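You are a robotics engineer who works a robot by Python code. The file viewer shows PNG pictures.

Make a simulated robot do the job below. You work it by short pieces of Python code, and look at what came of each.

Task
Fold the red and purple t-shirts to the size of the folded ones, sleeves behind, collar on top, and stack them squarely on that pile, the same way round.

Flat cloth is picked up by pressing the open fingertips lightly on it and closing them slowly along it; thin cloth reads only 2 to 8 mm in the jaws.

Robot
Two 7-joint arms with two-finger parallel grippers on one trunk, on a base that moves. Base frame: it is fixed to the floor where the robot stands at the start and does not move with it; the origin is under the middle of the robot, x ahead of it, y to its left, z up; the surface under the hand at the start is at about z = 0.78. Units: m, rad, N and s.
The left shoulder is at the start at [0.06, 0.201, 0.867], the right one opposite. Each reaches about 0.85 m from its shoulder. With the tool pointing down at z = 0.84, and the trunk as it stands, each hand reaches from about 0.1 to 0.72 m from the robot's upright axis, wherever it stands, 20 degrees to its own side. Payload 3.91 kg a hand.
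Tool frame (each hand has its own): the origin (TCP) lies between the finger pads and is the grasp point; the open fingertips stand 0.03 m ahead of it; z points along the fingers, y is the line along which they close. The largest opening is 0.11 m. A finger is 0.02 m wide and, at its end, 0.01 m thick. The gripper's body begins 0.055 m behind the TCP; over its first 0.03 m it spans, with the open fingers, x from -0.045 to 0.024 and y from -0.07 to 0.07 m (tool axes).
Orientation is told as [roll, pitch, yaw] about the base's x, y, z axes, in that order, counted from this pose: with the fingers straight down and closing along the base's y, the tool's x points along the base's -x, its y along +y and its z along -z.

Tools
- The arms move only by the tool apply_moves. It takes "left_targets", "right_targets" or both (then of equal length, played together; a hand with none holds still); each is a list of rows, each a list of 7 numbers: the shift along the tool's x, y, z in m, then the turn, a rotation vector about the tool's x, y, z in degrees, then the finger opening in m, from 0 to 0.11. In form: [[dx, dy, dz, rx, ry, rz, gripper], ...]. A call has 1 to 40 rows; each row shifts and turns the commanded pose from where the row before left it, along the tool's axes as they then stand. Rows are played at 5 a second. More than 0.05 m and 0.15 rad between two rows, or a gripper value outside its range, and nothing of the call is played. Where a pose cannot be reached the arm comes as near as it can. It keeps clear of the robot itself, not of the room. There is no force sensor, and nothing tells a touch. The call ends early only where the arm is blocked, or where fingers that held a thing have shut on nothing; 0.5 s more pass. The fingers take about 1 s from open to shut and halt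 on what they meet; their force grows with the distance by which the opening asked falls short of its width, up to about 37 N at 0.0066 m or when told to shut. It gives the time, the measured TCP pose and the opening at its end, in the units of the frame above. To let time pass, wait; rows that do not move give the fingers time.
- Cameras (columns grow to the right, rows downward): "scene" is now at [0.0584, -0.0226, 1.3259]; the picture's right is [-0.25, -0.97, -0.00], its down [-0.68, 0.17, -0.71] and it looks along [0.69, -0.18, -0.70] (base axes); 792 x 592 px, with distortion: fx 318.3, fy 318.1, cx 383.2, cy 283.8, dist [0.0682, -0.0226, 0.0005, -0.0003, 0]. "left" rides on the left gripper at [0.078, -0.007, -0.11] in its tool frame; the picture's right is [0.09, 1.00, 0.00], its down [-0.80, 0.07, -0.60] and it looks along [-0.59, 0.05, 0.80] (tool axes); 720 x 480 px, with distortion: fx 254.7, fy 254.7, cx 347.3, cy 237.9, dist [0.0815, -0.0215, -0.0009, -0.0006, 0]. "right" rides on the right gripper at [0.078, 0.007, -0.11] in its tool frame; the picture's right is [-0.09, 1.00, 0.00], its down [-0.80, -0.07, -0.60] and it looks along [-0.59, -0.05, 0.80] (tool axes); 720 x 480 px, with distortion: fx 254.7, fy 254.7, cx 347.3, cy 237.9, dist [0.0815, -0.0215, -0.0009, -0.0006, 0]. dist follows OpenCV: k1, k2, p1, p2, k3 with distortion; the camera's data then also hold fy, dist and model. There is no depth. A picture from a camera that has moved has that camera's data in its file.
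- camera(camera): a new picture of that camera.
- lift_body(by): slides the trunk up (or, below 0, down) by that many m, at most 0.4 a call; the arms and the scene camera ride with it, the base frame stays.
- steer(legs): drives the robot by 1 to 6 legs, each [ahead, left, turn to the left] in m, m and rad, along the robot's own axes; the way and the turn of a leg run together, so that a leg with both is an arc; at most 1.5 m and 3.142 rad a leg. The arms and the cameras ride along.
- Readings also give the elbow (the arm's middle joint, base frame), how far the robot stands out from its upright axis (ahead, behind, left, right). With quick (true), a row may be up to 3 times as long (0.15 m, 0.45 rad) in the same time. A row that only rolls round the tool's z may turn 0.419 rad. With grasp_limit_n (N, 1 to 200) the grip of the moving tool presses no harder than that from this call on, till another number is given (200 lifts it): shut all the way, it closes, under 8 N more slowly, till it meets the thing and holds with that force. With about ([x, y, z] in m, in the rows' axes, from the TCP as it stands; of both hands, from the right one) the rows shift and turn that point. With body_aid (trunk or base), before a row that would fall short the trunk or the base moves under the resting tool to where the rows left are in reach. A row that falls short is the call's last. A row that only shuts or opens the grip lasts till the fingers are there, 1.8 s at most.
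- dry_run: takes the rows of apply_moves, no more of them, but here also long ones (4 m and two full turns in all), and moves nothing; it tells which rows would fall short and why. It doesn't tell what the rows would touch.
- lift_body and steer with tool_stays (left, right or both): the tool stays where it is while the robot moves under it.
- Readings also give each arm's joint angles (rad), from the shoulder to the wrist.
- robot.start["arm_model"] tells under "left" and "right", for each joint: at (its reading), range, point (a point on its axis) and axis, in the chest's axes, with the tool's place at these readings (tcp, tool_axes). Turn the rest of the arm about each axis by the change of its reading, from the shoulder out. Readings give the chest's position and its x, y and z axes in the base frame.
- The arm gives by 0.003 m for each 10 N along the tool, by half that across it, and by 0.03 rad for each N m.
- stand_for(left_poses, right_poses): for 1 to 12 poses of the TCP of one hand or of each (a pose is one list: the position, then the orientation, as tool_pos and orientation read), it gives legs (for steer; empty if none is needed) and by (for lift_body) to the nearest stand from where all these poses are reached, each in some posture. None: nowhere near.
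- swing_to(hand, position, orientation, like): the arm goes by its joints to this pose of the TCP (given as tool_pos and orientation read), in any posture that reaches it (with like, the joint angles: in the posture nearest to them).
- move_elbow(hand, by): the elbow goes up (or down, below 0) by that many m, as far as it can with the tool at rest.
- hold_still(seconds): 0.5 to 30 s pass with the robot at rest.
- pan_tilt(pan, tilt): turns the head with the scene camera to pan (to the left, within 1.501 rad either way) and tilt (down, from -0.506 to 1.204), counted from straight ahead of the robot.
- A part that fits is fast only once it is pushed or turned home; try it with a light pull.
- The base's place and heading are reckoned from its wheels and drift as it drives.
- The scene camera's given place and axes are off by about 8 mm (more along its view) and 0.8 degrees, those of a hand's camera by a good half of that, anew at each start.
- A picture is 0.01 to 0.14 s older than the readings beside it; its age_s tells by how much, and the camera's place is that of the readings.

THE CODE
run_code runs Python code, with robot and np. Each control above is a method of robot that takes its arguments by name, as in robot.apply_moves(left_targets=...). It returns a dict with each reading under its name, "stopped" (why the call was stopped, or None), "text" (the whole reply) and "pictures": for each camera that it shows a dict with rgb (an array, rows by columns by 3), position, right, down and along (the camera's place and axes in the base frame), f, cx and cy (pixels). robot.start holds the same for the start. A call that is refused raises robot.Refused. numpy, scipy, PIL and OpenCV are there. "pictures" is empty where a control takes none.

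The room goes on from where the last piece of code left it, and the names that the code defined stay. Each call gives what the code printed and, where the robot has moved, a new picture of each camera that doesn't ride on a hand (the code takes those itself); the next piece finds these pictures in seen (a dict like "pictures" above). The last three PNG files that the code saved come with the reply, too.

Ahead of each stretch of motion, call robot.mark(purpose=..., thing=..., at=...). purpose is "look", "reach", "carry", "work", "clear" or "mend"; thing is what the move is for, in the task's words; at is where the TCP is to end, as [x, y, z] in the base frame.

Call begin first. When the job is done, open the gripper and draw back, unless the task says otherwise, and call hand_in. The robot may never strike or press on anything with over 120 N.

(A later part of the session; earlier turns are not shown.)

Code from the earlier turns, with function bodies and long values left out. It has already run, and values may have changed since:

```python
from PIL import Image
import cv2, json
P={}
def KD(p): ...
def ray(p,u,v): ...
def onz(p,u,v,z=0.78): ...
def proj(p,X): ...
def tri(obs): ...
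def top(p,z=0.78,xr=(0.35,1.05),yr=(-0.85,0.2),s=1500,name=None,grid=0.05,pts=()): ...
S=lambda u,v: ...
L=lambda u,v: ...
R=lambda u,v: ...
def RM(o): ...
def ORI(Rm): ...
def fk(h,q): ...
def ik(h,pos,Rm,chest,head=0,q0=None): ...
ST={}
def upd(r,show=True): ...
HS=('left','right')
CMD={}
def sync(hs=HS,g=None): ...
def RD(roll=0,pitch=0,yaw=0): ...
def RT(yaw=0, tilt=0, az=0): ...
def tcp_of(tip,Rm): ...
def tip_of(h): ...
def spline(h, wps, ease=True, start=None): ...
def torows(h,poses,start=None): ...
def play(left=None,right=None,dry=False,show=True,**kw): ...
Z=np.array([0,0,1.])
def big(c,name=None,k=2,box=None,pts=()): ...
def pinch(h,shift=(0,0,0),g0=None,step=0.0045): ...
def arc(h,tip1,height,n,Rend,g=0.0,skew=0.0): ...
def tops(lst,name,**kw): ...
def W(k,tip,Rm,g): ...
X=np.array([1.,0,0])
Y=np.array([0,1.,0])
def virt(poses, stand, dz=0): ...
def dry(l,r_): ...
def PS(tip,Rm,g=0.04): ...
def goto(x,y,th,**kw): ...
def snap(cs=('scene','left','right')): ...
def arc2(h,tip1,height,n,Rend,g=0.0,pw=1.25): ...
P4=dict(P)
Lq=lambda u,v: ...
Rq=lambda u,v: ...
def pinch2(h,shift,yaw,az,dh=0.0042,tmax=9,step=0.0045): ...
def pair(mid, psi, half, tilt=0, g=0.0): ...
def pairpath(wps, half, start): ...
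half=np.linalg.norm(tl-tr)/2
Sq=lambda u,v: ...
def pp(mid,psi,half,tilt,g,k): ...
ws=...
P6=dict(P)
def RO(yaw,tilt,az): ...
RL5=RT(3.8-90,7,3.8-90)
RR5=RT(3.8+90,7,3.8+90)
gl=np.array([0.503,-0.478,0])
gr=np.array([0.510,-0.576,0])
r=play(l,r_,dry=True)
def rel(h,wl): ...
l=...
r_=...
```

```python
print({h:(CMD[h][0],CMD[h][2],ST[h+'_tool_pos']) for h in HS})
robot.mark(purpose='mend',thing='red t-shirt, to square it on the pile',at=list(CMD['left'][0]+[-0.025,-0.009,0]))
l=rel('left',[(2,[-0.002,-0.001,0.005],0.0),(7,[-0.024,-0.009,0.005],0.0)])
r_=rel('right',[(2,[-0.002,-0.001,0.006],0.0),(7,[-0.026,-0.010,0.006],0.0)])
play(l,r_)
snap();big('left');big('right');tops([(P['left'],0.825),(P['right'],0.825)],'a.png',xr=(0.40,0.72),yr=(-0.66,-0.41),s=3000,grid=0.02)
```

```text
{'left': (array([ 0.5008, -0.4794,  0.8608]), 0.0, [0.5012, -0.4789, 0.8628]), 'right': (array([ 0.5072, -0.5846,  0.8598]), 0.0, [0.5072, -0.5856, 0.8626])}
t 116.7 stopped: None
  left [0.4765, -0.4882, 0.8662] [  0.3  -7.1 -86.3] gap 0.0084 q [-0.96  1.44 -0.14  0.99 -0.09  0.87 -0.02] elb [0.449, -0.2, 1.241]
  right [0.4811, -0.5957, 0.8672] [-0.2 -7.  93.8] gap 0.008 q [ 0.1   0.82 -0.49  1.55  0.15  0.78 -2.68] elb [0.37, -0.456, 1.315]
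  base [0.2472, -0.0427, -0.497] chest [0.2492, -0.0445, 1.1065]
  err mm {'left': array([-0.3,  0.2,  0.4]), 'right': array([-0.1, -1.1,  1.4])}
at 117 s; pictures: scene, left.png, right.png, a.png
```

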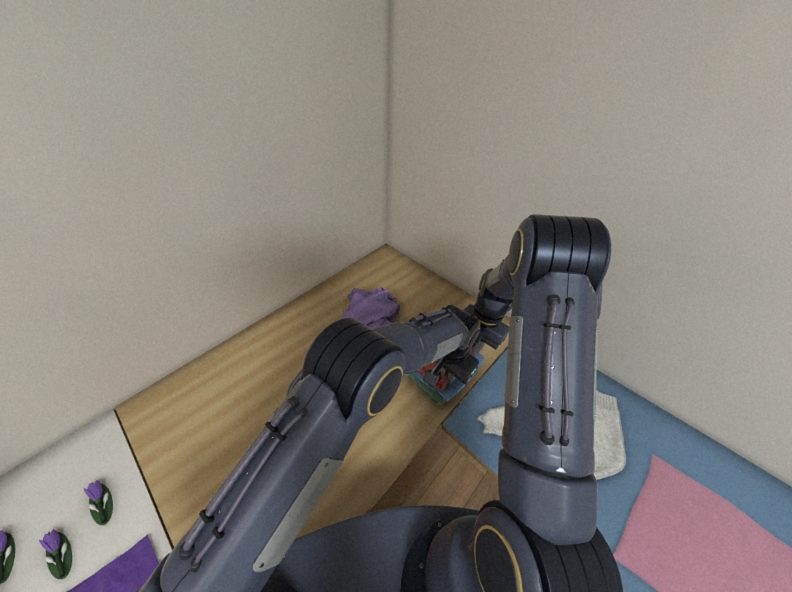

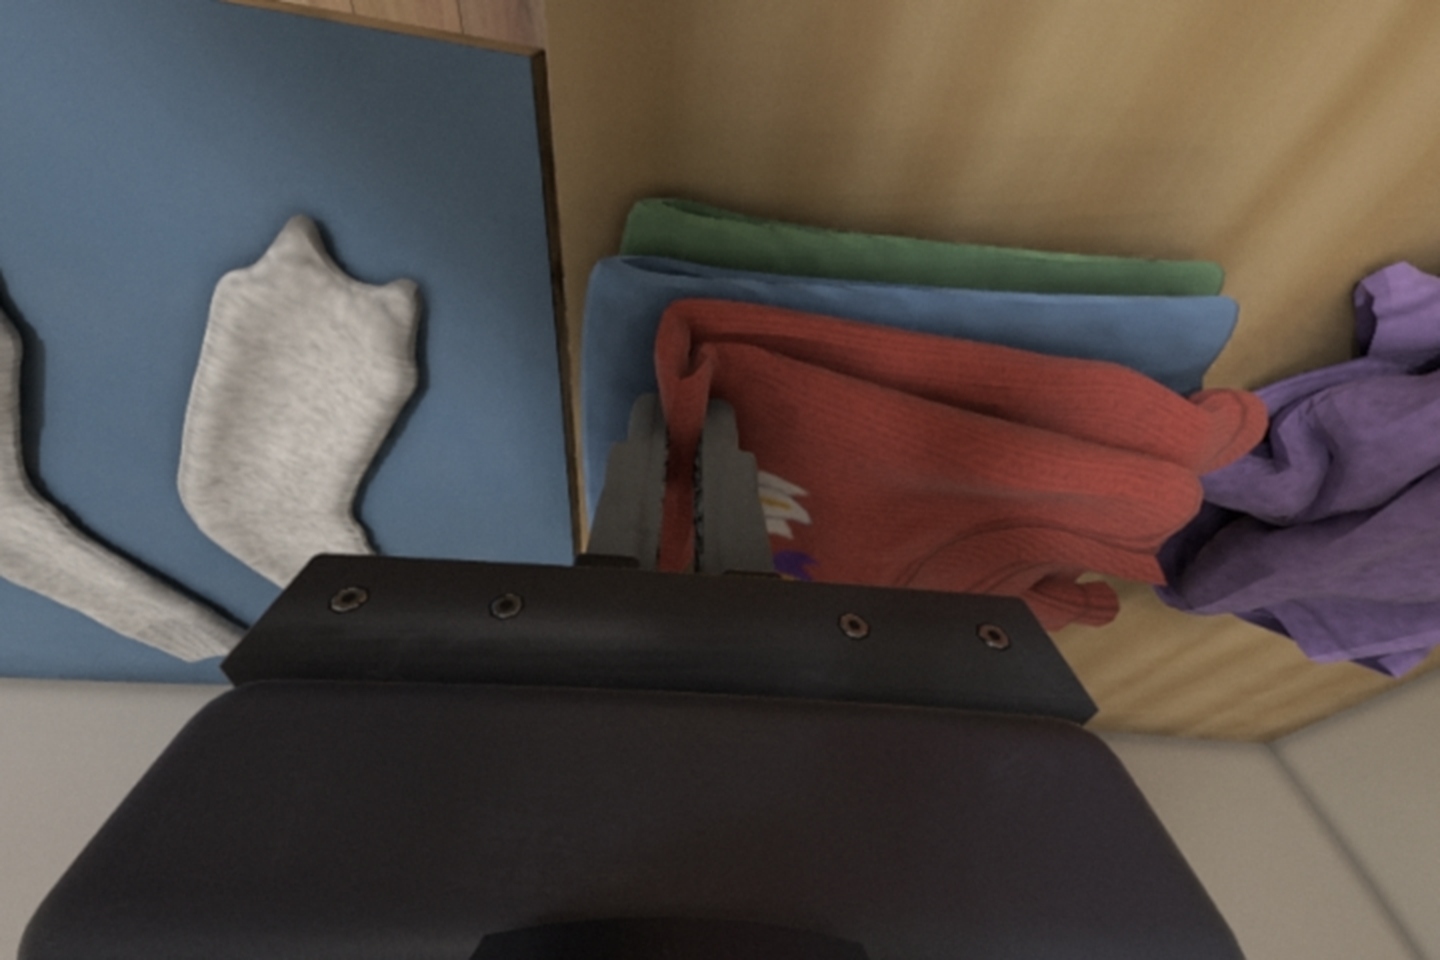

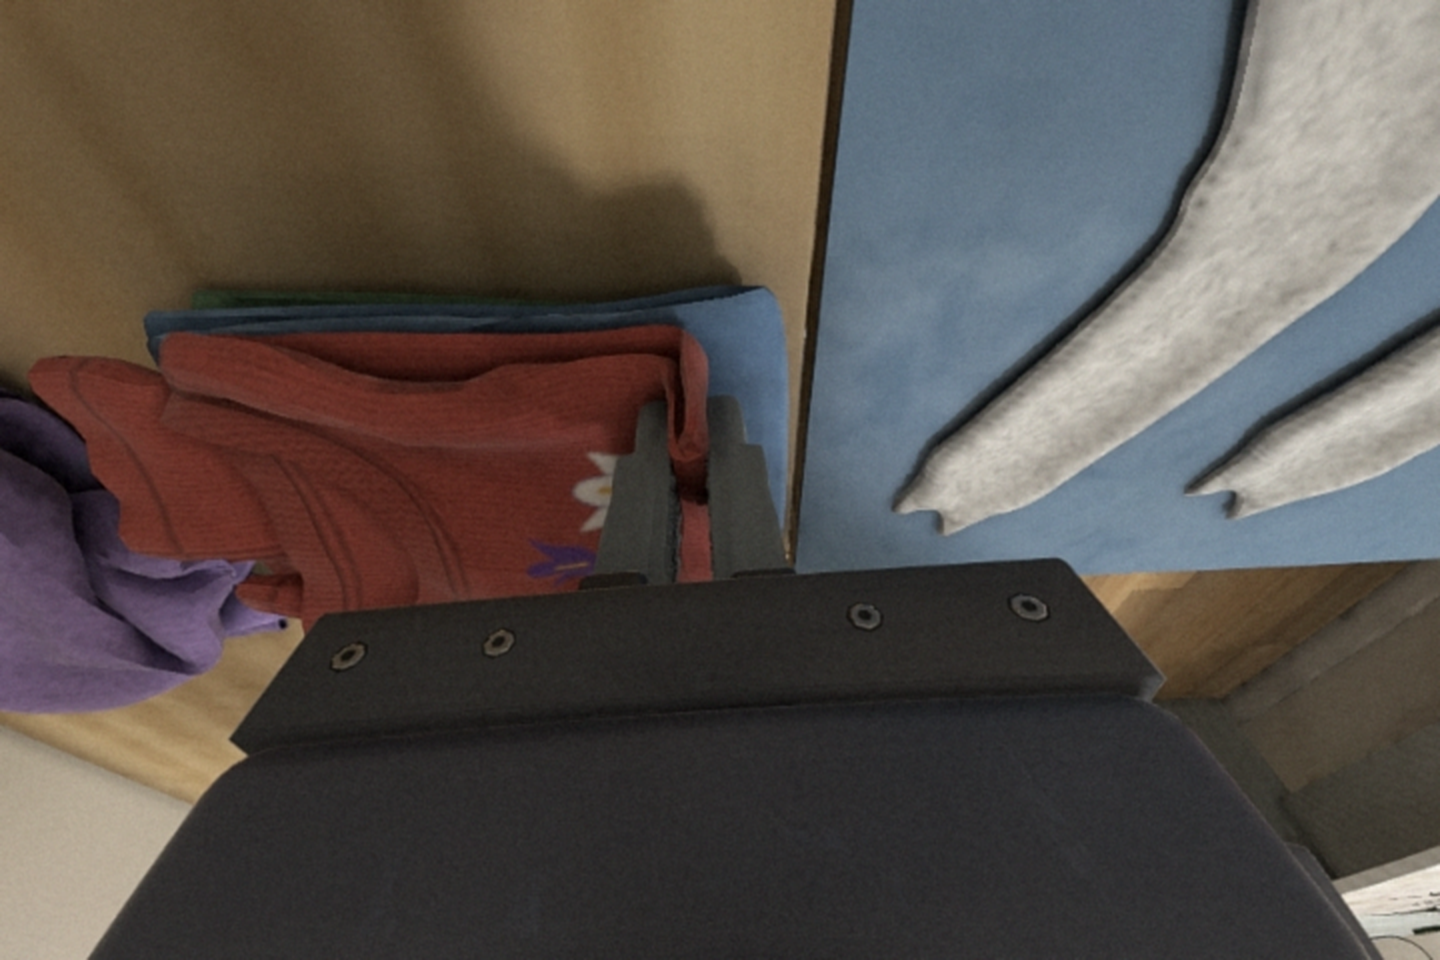

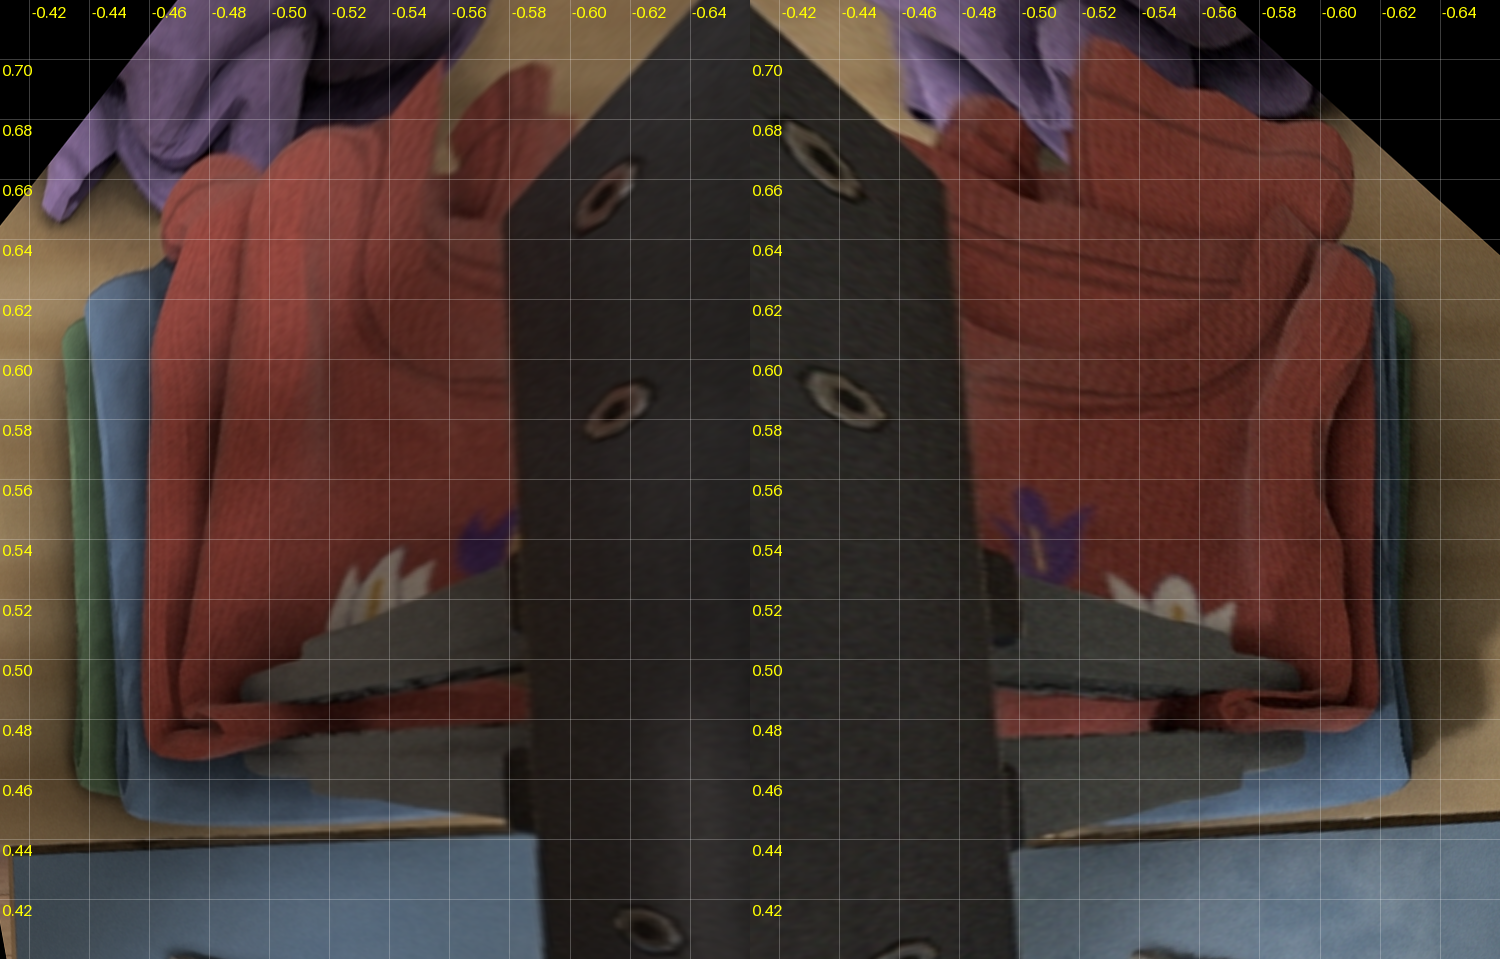

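```python
l=rel('left',[(2,[-0.006,0,0.0],0.018),(6,[-0.022,0,0.0],0.05),(10,[-0.024,0.002,0.06],0.055),(17,[0.03,0.12,0.17],0.055)])
r_=rel('right',[(2,[-0.006,0,0.0],0.018),(6,[-0.022,0,0.0],0.05),(10,[-0.024,-0.002,0.06],0.055),(17,[0.10,-0.02,0.17],0.055)])
r=play(l,r_,dry=True)
if 'every row is in reach' in r['text']:
    robot.mark(purpose='clear',thing='red t-shirt on the pile',at=list(l[-1][0]))
    play(l,r_)
    snap();big('left');big('right');tops([(P['left'],0.835),(P['right'],0.835),(P['scene'],0.835)],'a.png',xr=(0.40,0.72),yr=(-0.66,-0.41),s=2600,grid=0.02)
```

```text
left rows 17 max step 0.0334 turn 0.0
right rows 17 max step 0.0329 turn 0.0
every row is in reach
t 121.0 stopped: None
  left [0.5059, -0.3678, 1.0364] [  0.1  -7.  -86.4] gap 0.0555 q [-0.97  0.85 -0.15  1.49 -0.12  0.96 -0.08] elb [0.465, -0.068, 1.389]
  right [0.5813, -0.6157, 1.0379] [-0.1 -6.9 93.8] gap 0.0551 q [-0.06  0.78 -0.53  1.07  0.11  1.35 -2.48] elb [0.378, -0.42, 1.339]
  base [0.2472, -0.0427, -0.497] chest [0.2492, -0.0442, 1.1067]
  err mm {'left': array([-0.9,  0.6,  0.6]), 'right': array([ 0.1, -1.1,  2.1])}
at 121 s; pictures: scene, left.png, right.png, a.png
```

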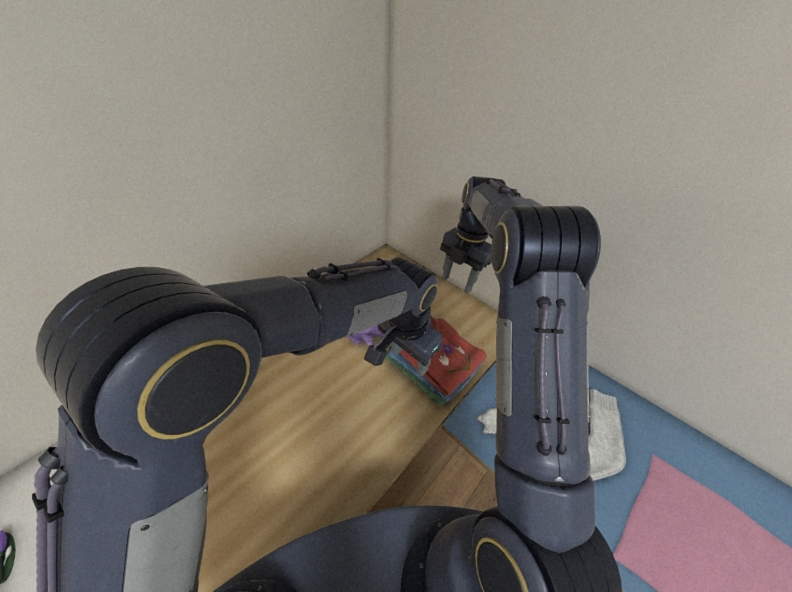

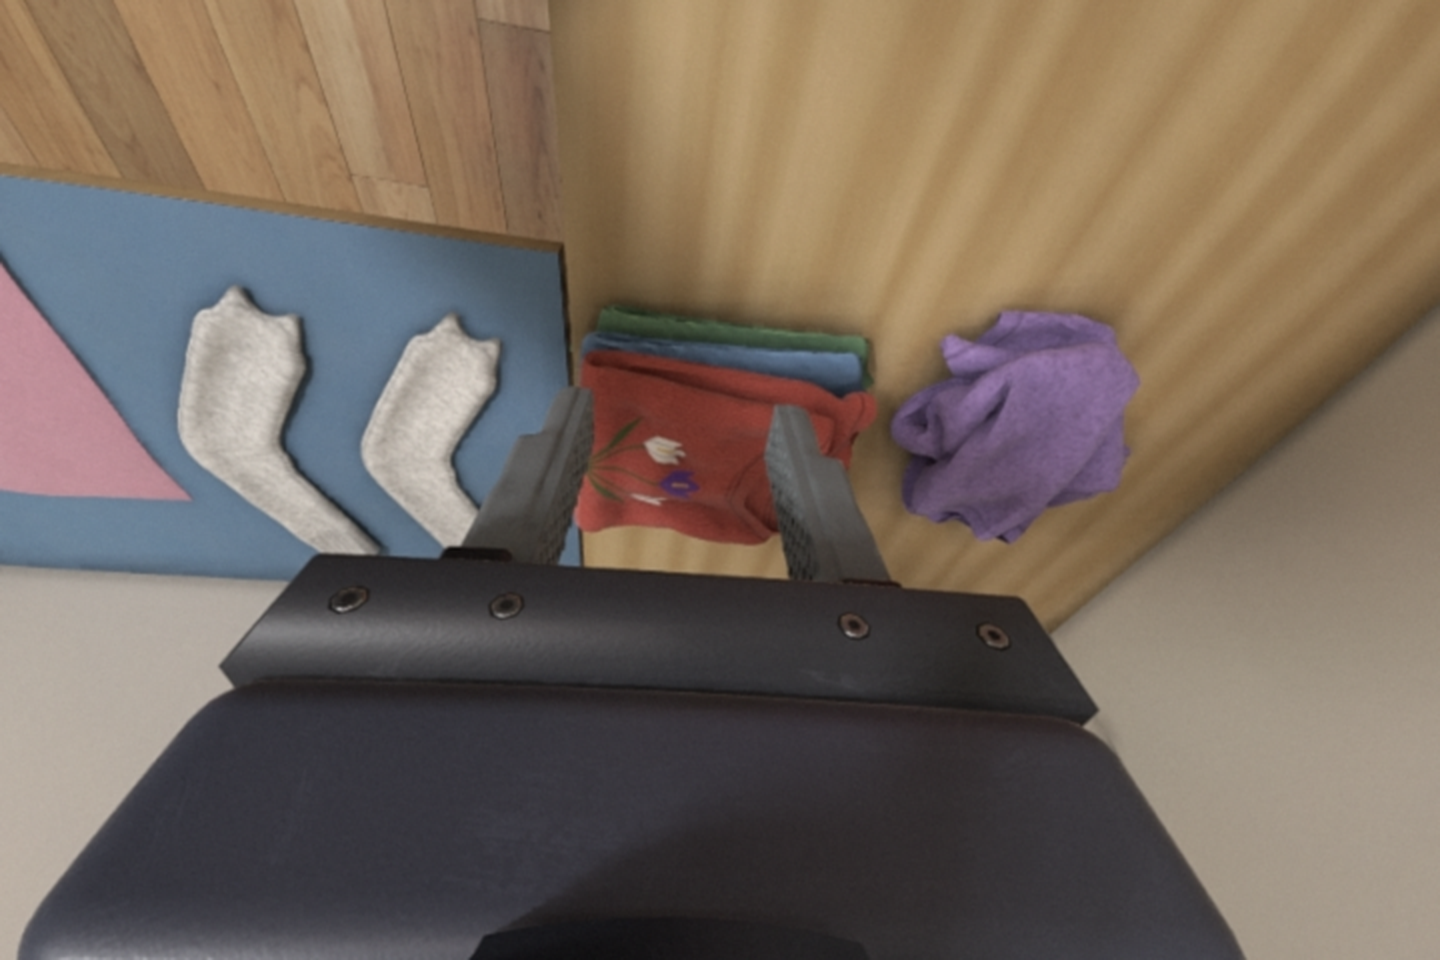

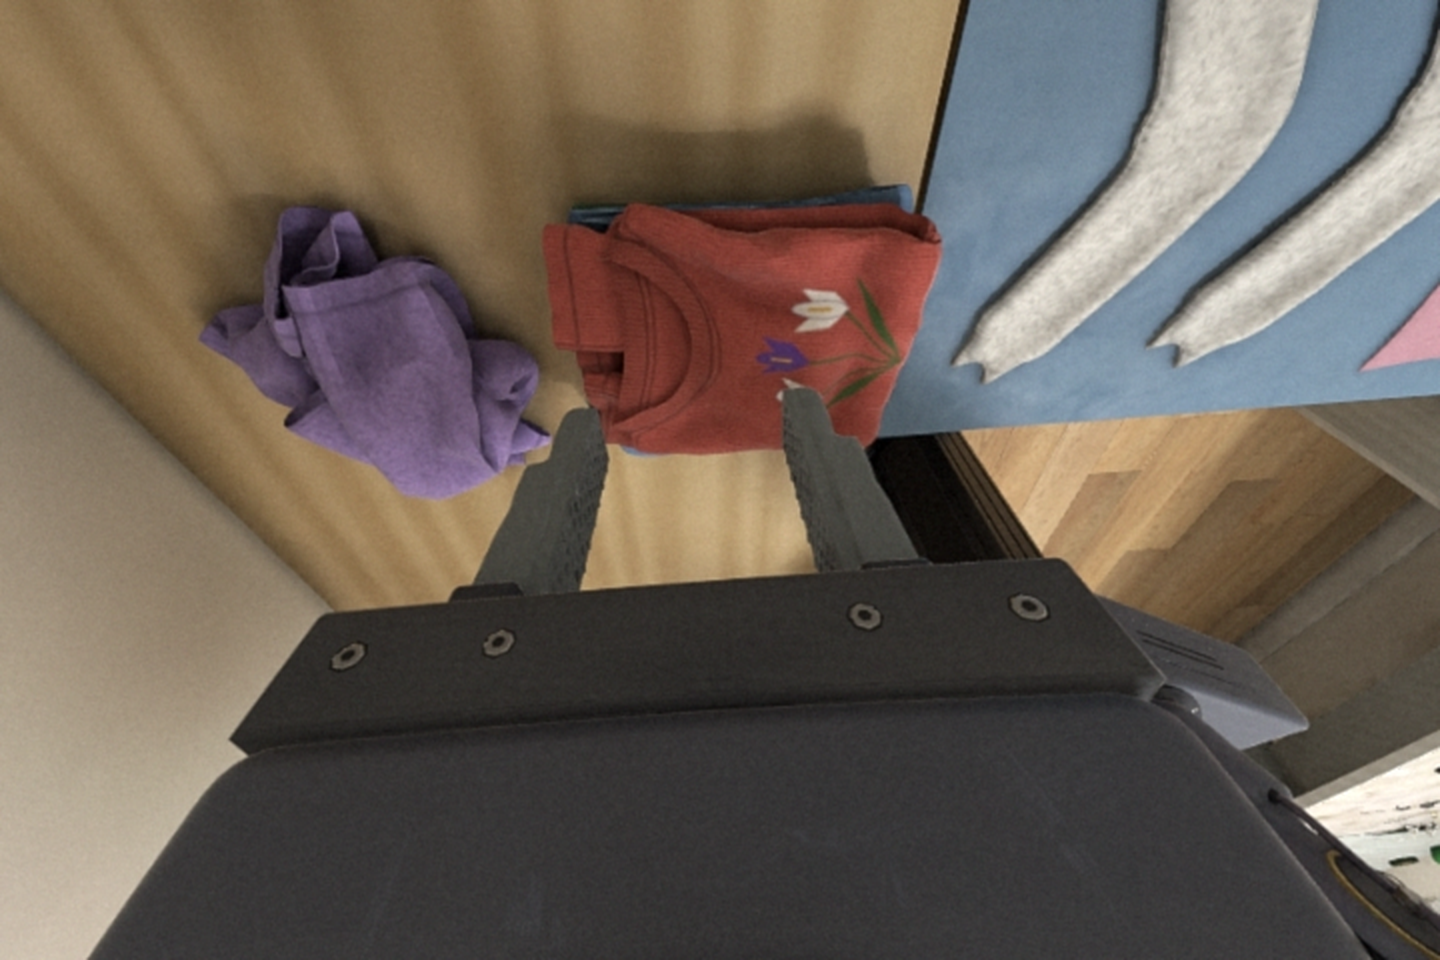

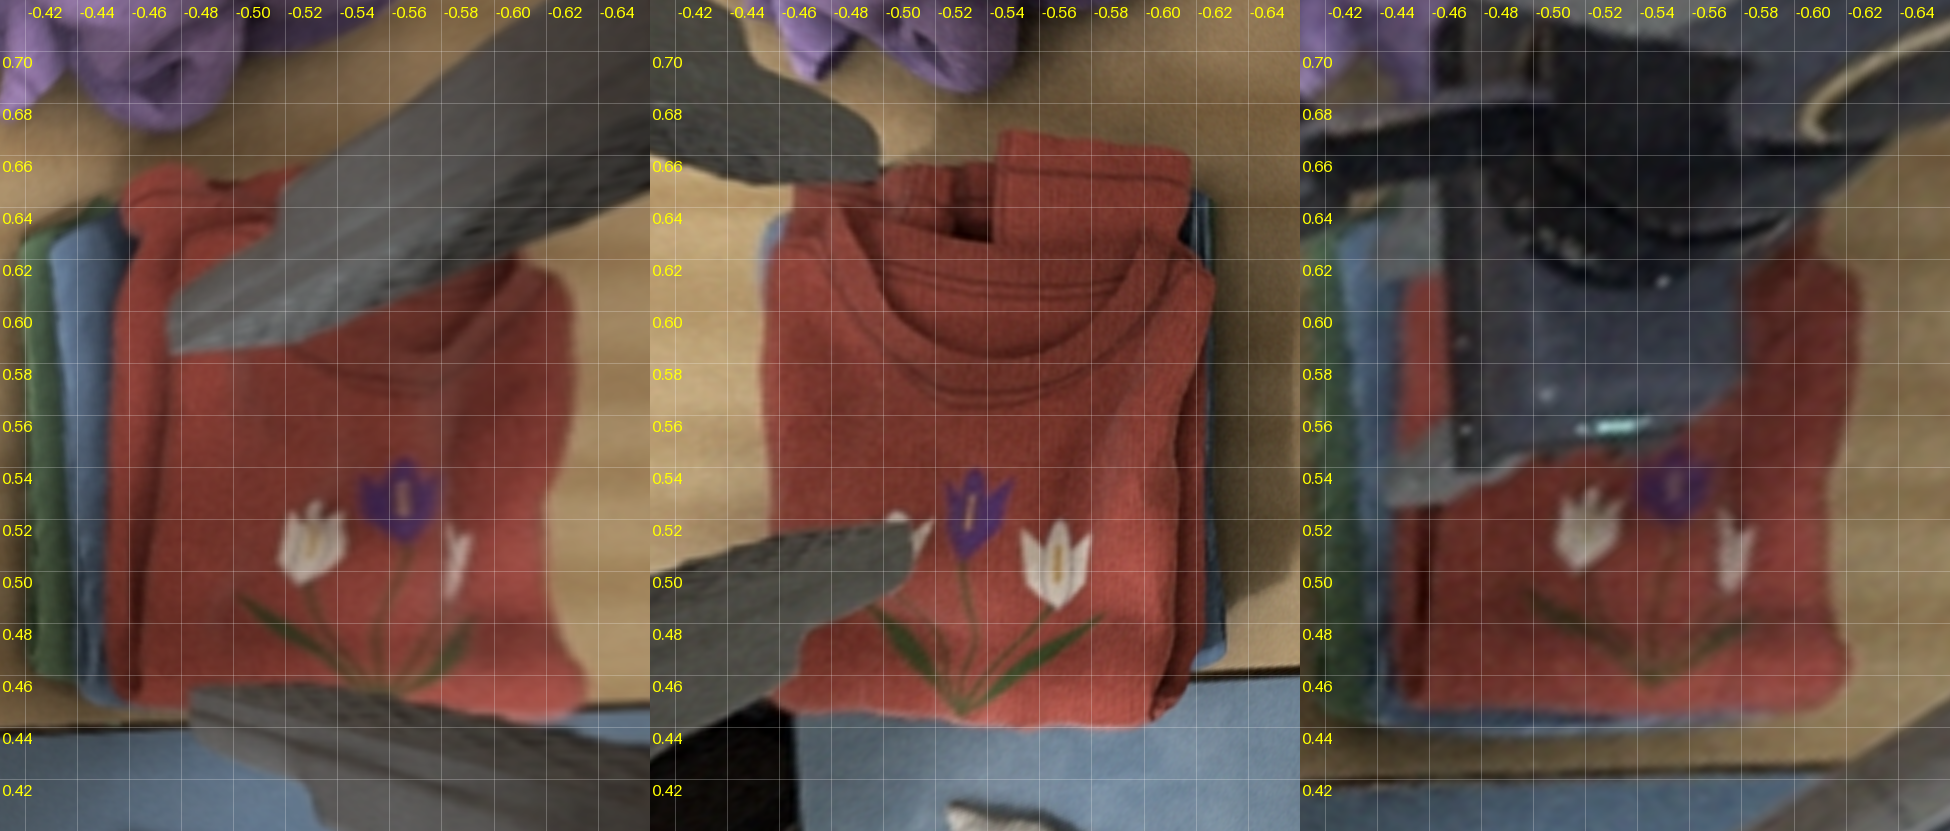

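```python
P7=dict(P)
def enh(p,box,k,name=None,sig=None):
    a=p['rgb'][box[1]:box[3],box[0]:box[2]]
    a=cv2.fastNlMeansDenoisingColored(np.ascontiguousarray(a),None,2,3,5,15)
    a=cv2.resize(a,None,fx=k,fy=k,interpolation=cv2.INTER_LANCZOS4)
    lab=cv2.cvtColor(a,cv2.COLOR_RGB2LAB);lab[...,0]=cv2.createCLAHE(2.5,(4,4)).apply(lab[...,0])
    im=Image.fromarray(cv2.cvtColor(lab,cv2.COLOR_LAB2RGB))
    if name: im.save(name)
    return im
enh(P6['right'],(100,120,330,310),6,'a.png');enh(P4['left'],(370,0,710,290),4,'b.png');enh(P6['left'],(365,80,570,300),5,'c.png')
```

```text
at 121 s; pictures: a.png, b.png, c.png
```

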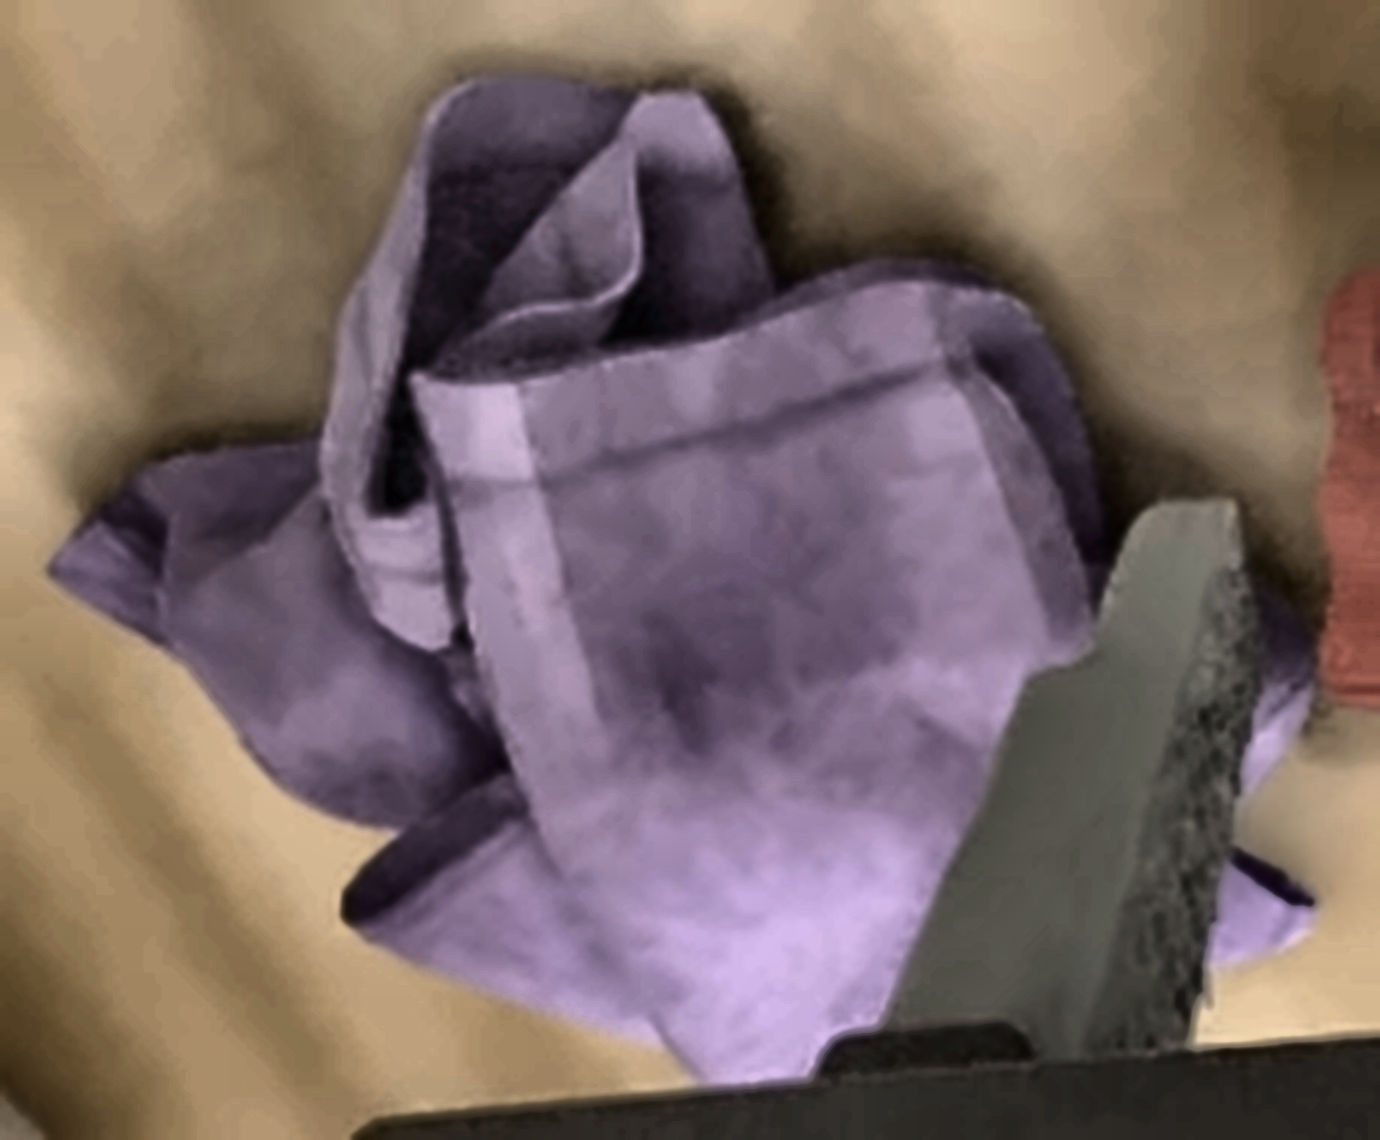

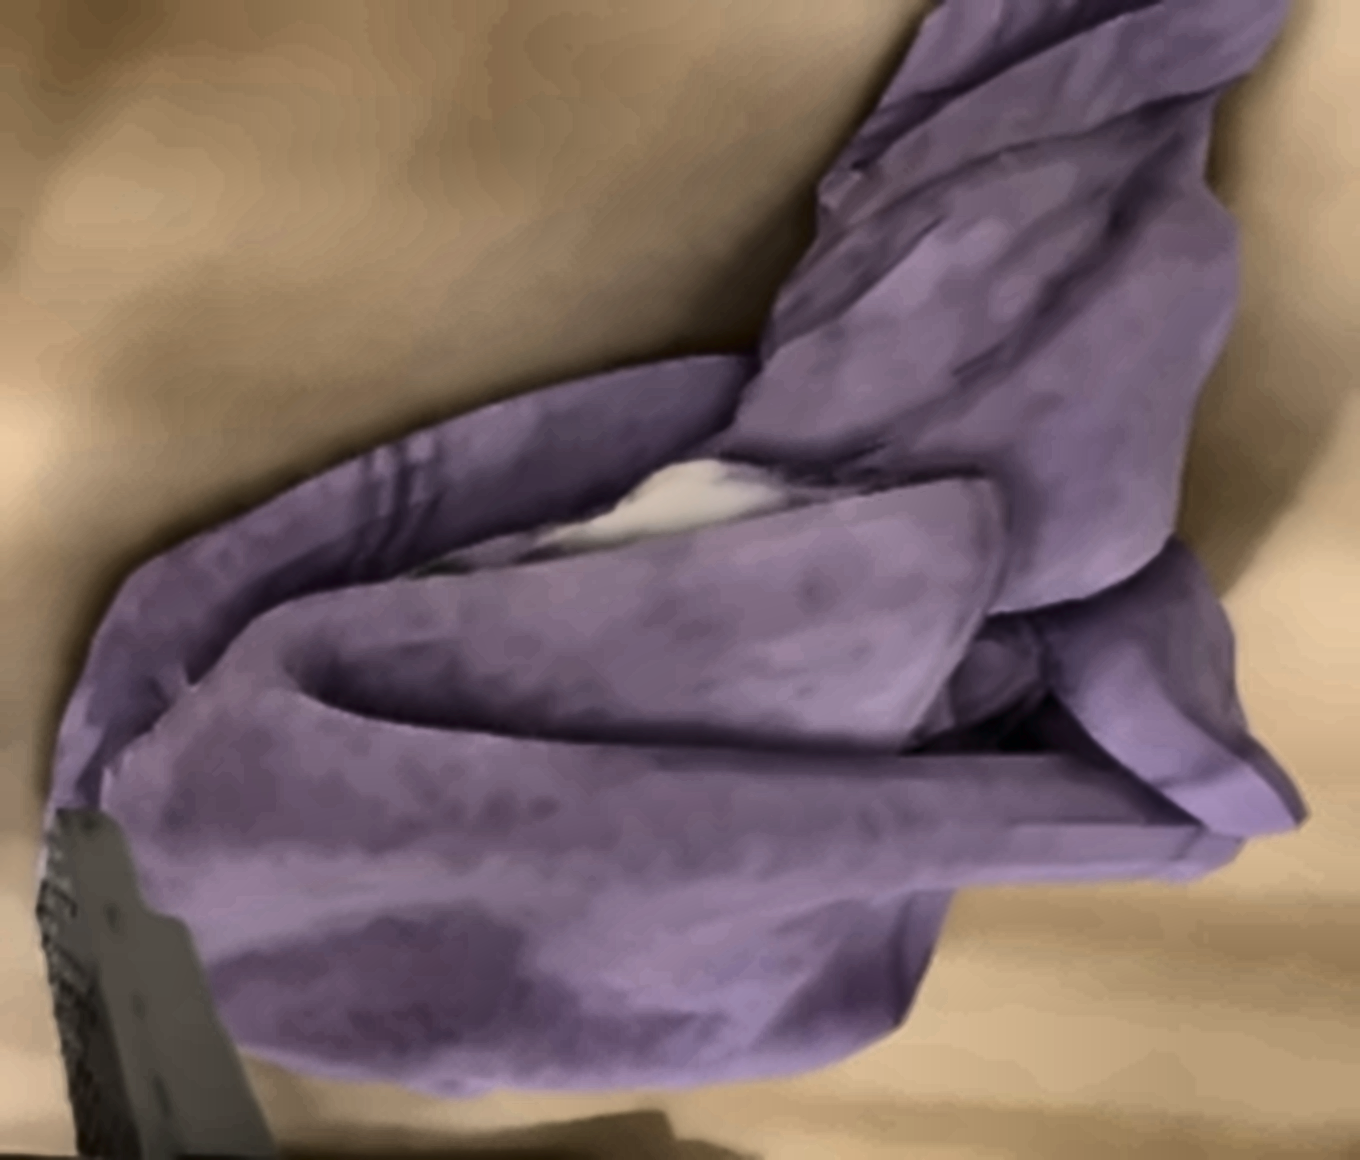

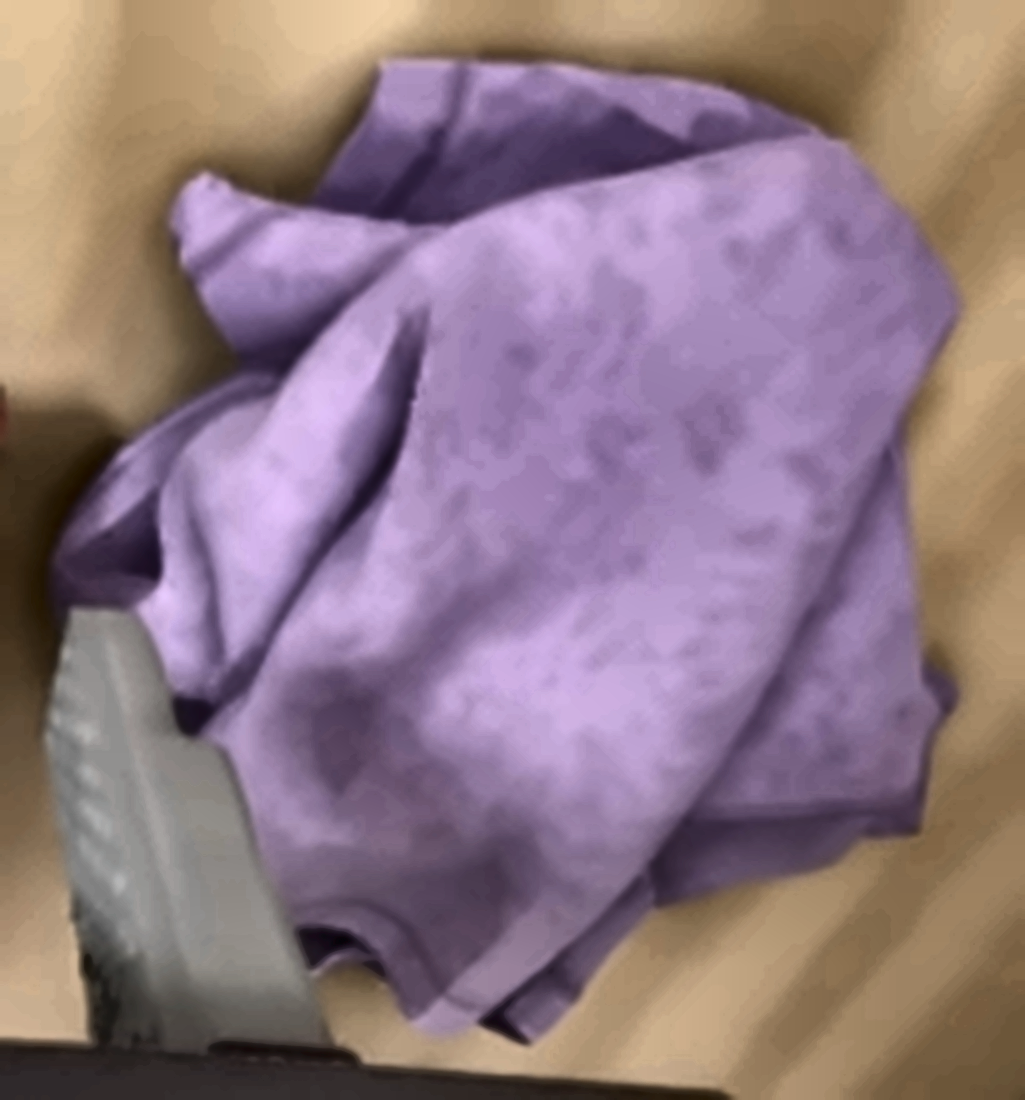

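```python
robot.mark(purpose='reach',thing='purple t-shirt sleeve',at=[0.755,-0.41,0.81])
r=goto(0.21,-0.16,0.0)
snap();big('left');big('right');P8=dict(P)
tops([(P['scene'],0.785),(P['left'],0.785),(P4['left'],0.785)],'a.png',xr=(0.66,0.95),yr=(-0.58,-0.36),s=3000,grid=0.02)
```

```text
t 122.9 stopped: None
  left [0.5955, -0.3156, 1.0366] [  0.   -7.  -57.3] gap 0.0555 q [-0.97  0.85 -0.15  1.49 -0.12  0.95 -0.08] elb [0.414, -0.073, 1.389]
  right [0.7815, -0.4953, 1.0377] [ -0.1  -6.8 123. ] gap 0.0551 q [-0.07  0.78 -0.53  1.07  0.11  1.35 -2.48] elb [0.509, -0.424, 1.339]
  base [0.2092, -0.1571, 0.006] chest [0.2139, -0.1578, 1.1067]
at 123 s; pictures: scene, left.png, right.png, a.png
```

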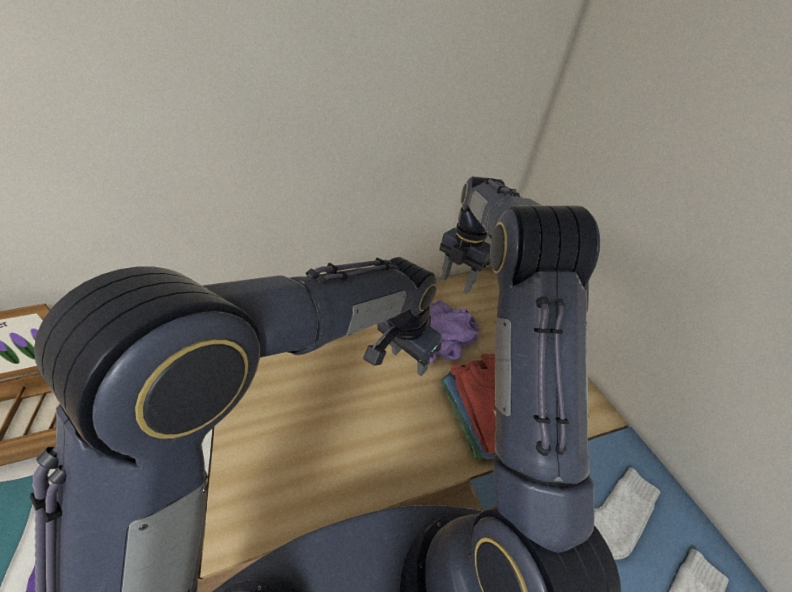

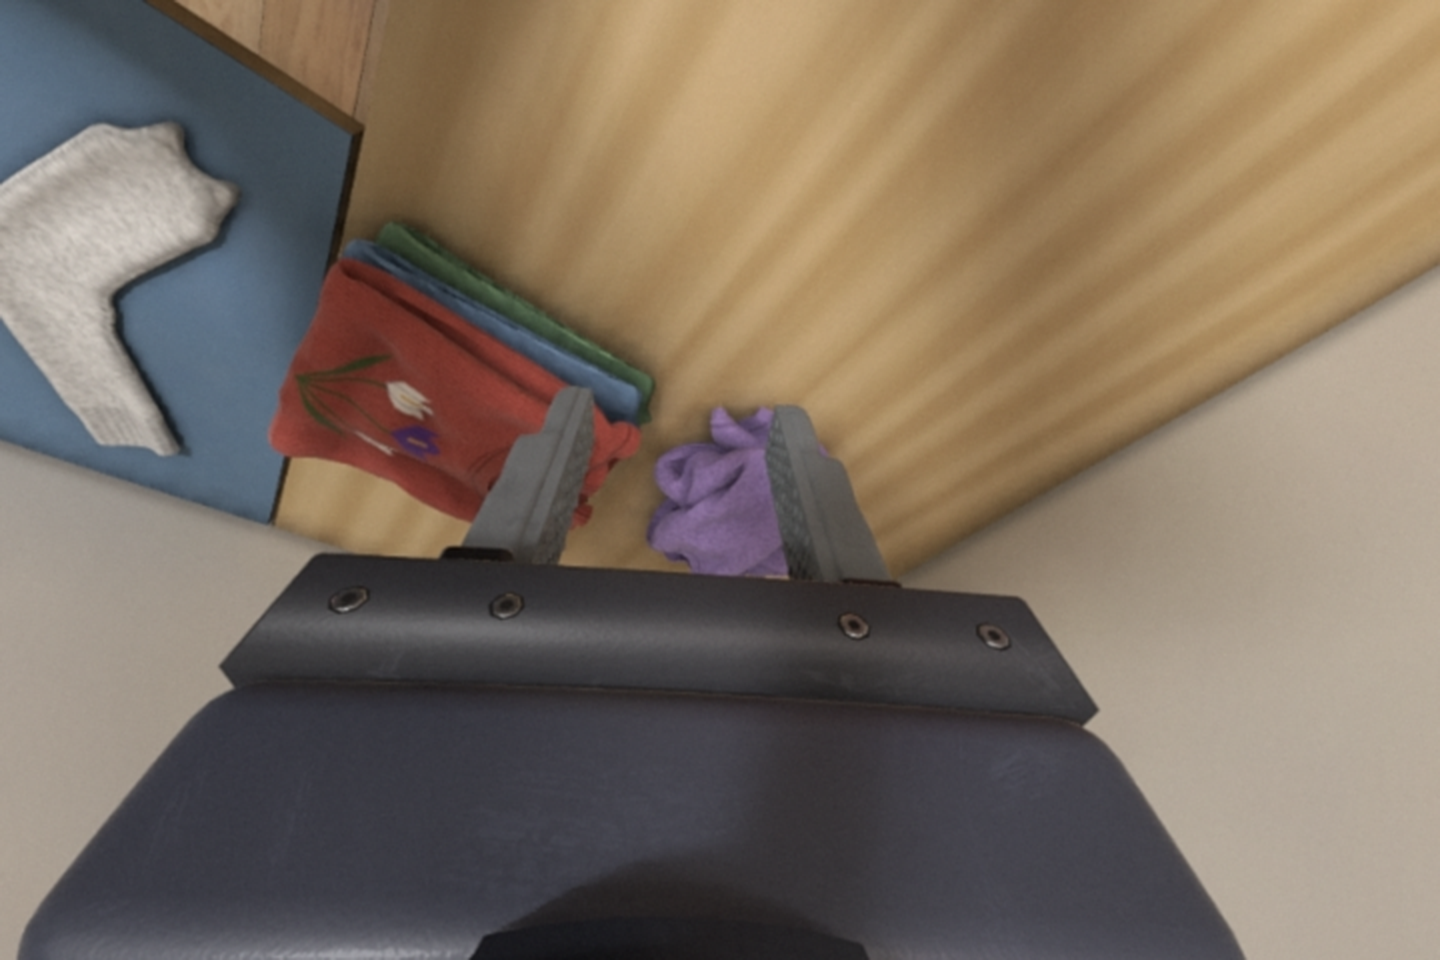

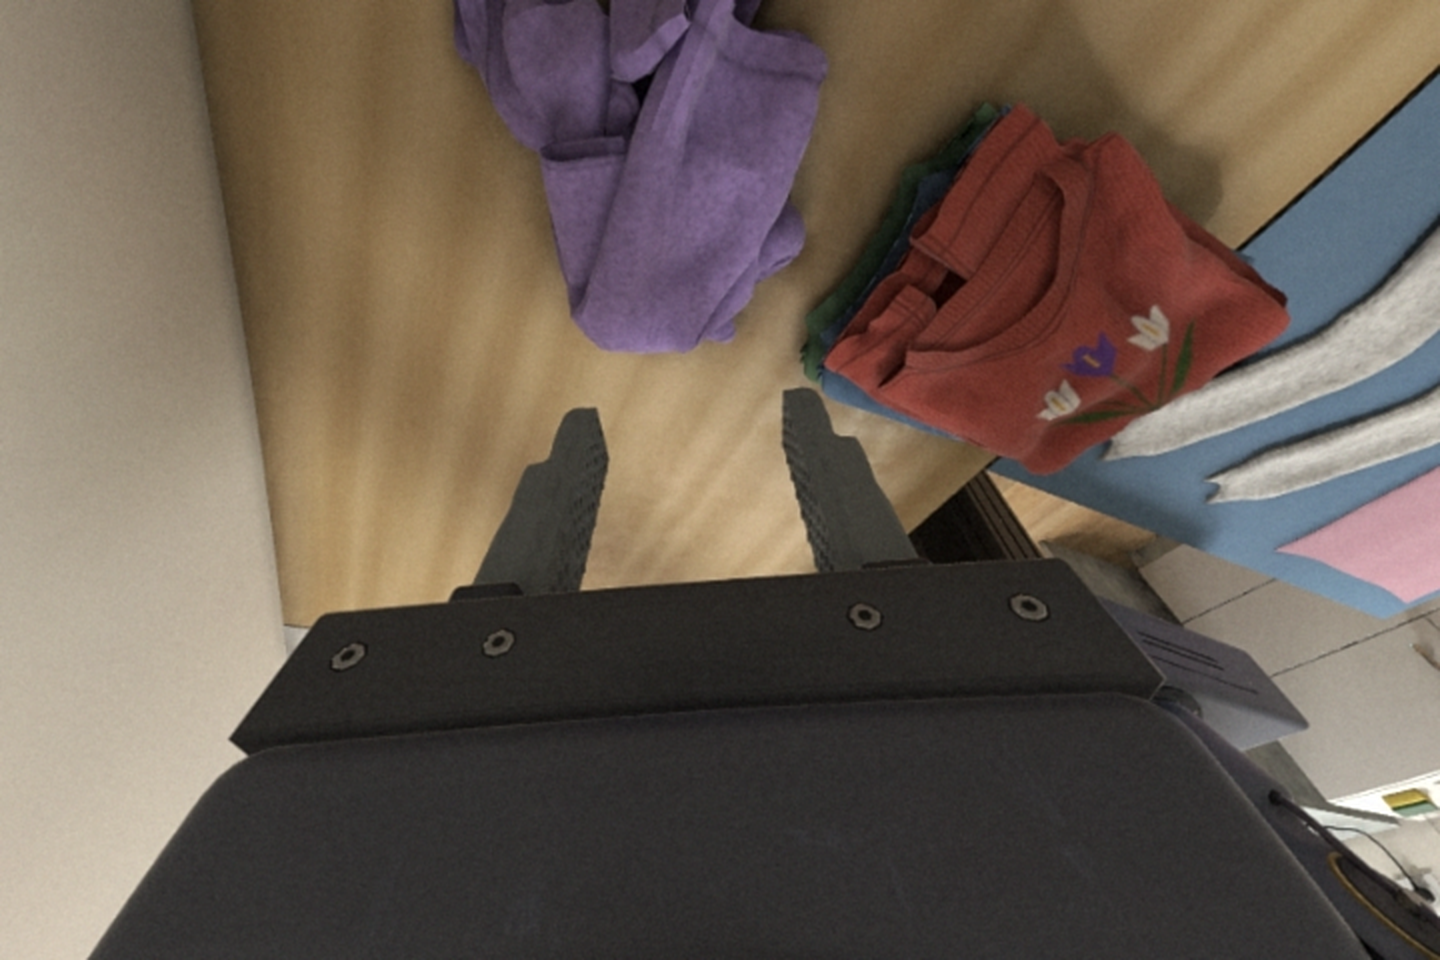

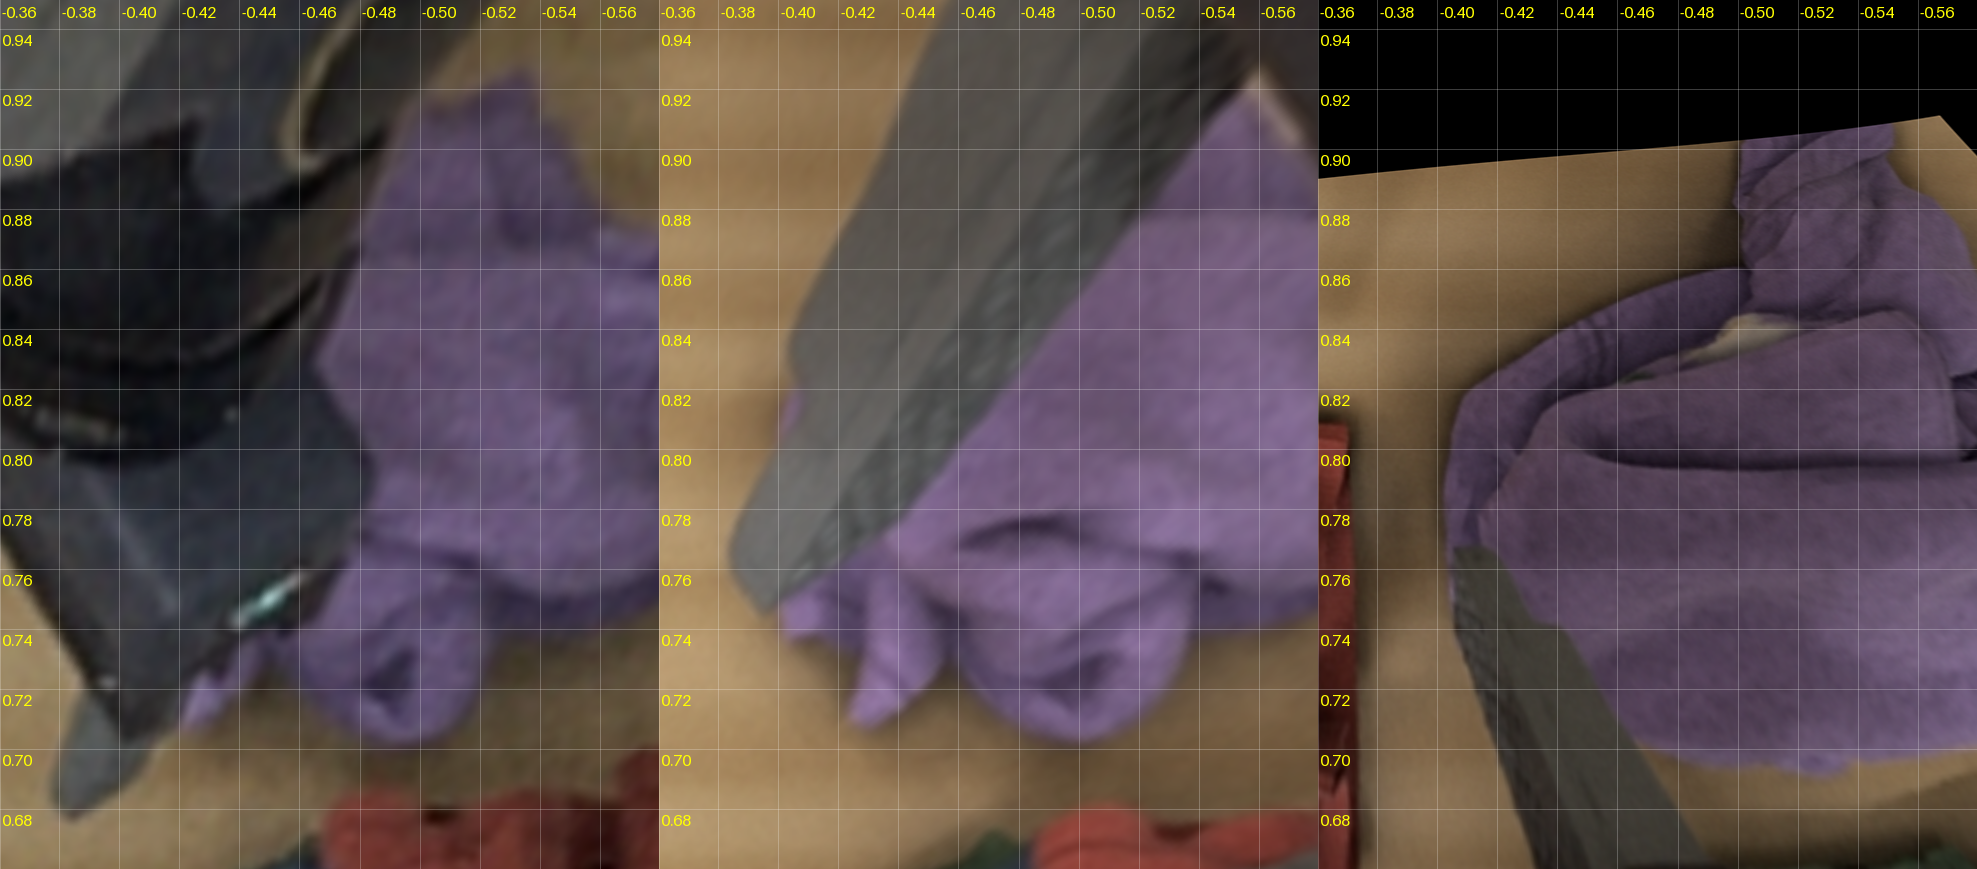

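```python
RL6=RT(-88,17,-88)
gl=np.array([0.758,-0.416,0])
l=spline('left',[W(9,[0.735,-0.375,0.89],RT(-85,15,-85),0.04),W(13,gl+[0,0.008,0.825],RL6,0.04)])
r_=spline('right',[W(10,[0.64,-0.60,1.04],RT(95,7,95),0.045)])
r=play(l,r_,dry=True)
print(dry([l[-1],PS(gl+Z*0.783,RL6)],None))
if 'every row is in reach' in r['text']:
    play(l,r_)
    snap();big('left',k=4,box=(200,80,520,300),pts=[gl+Z*0.784+X*s+Y*t for s in(-.02,.02) for t in (-0.01,0.01)])
```

```text
left rows 13 max step 0.0245 turn 0.056
right rows 13 max step 0.0181 turn 0.049
every row is in reach
every row is in reach
t 126.0 stopped: None
  left [0.7578, -0.3999, 0.8533] [  0.2 -16.9 -87.9] gap 0.0414 q [-0.59  1.58  0.09  0.62 -0.18  0.97 -0.85] elb [0.552, -0.132, 1.169]
  right [0.6402, -0.6042, 1.0693] [-0.1 -7.1 95.2] gap 0.0452 q [-0.02  0.4  -0.72  1.46  0.08  1.24 -2.32] elb [0.407, -0.461, 1.4]
  base [0.2091, -0.1571, 0.006] chest [0.214, -0.1585, 1.1071]
  err mm {'left': array([ 0.1, -0.7, -0.4]), 'right': array([-0.1, -0.6, -0.5])}
at 126 s; pictures: scene, left.png
```

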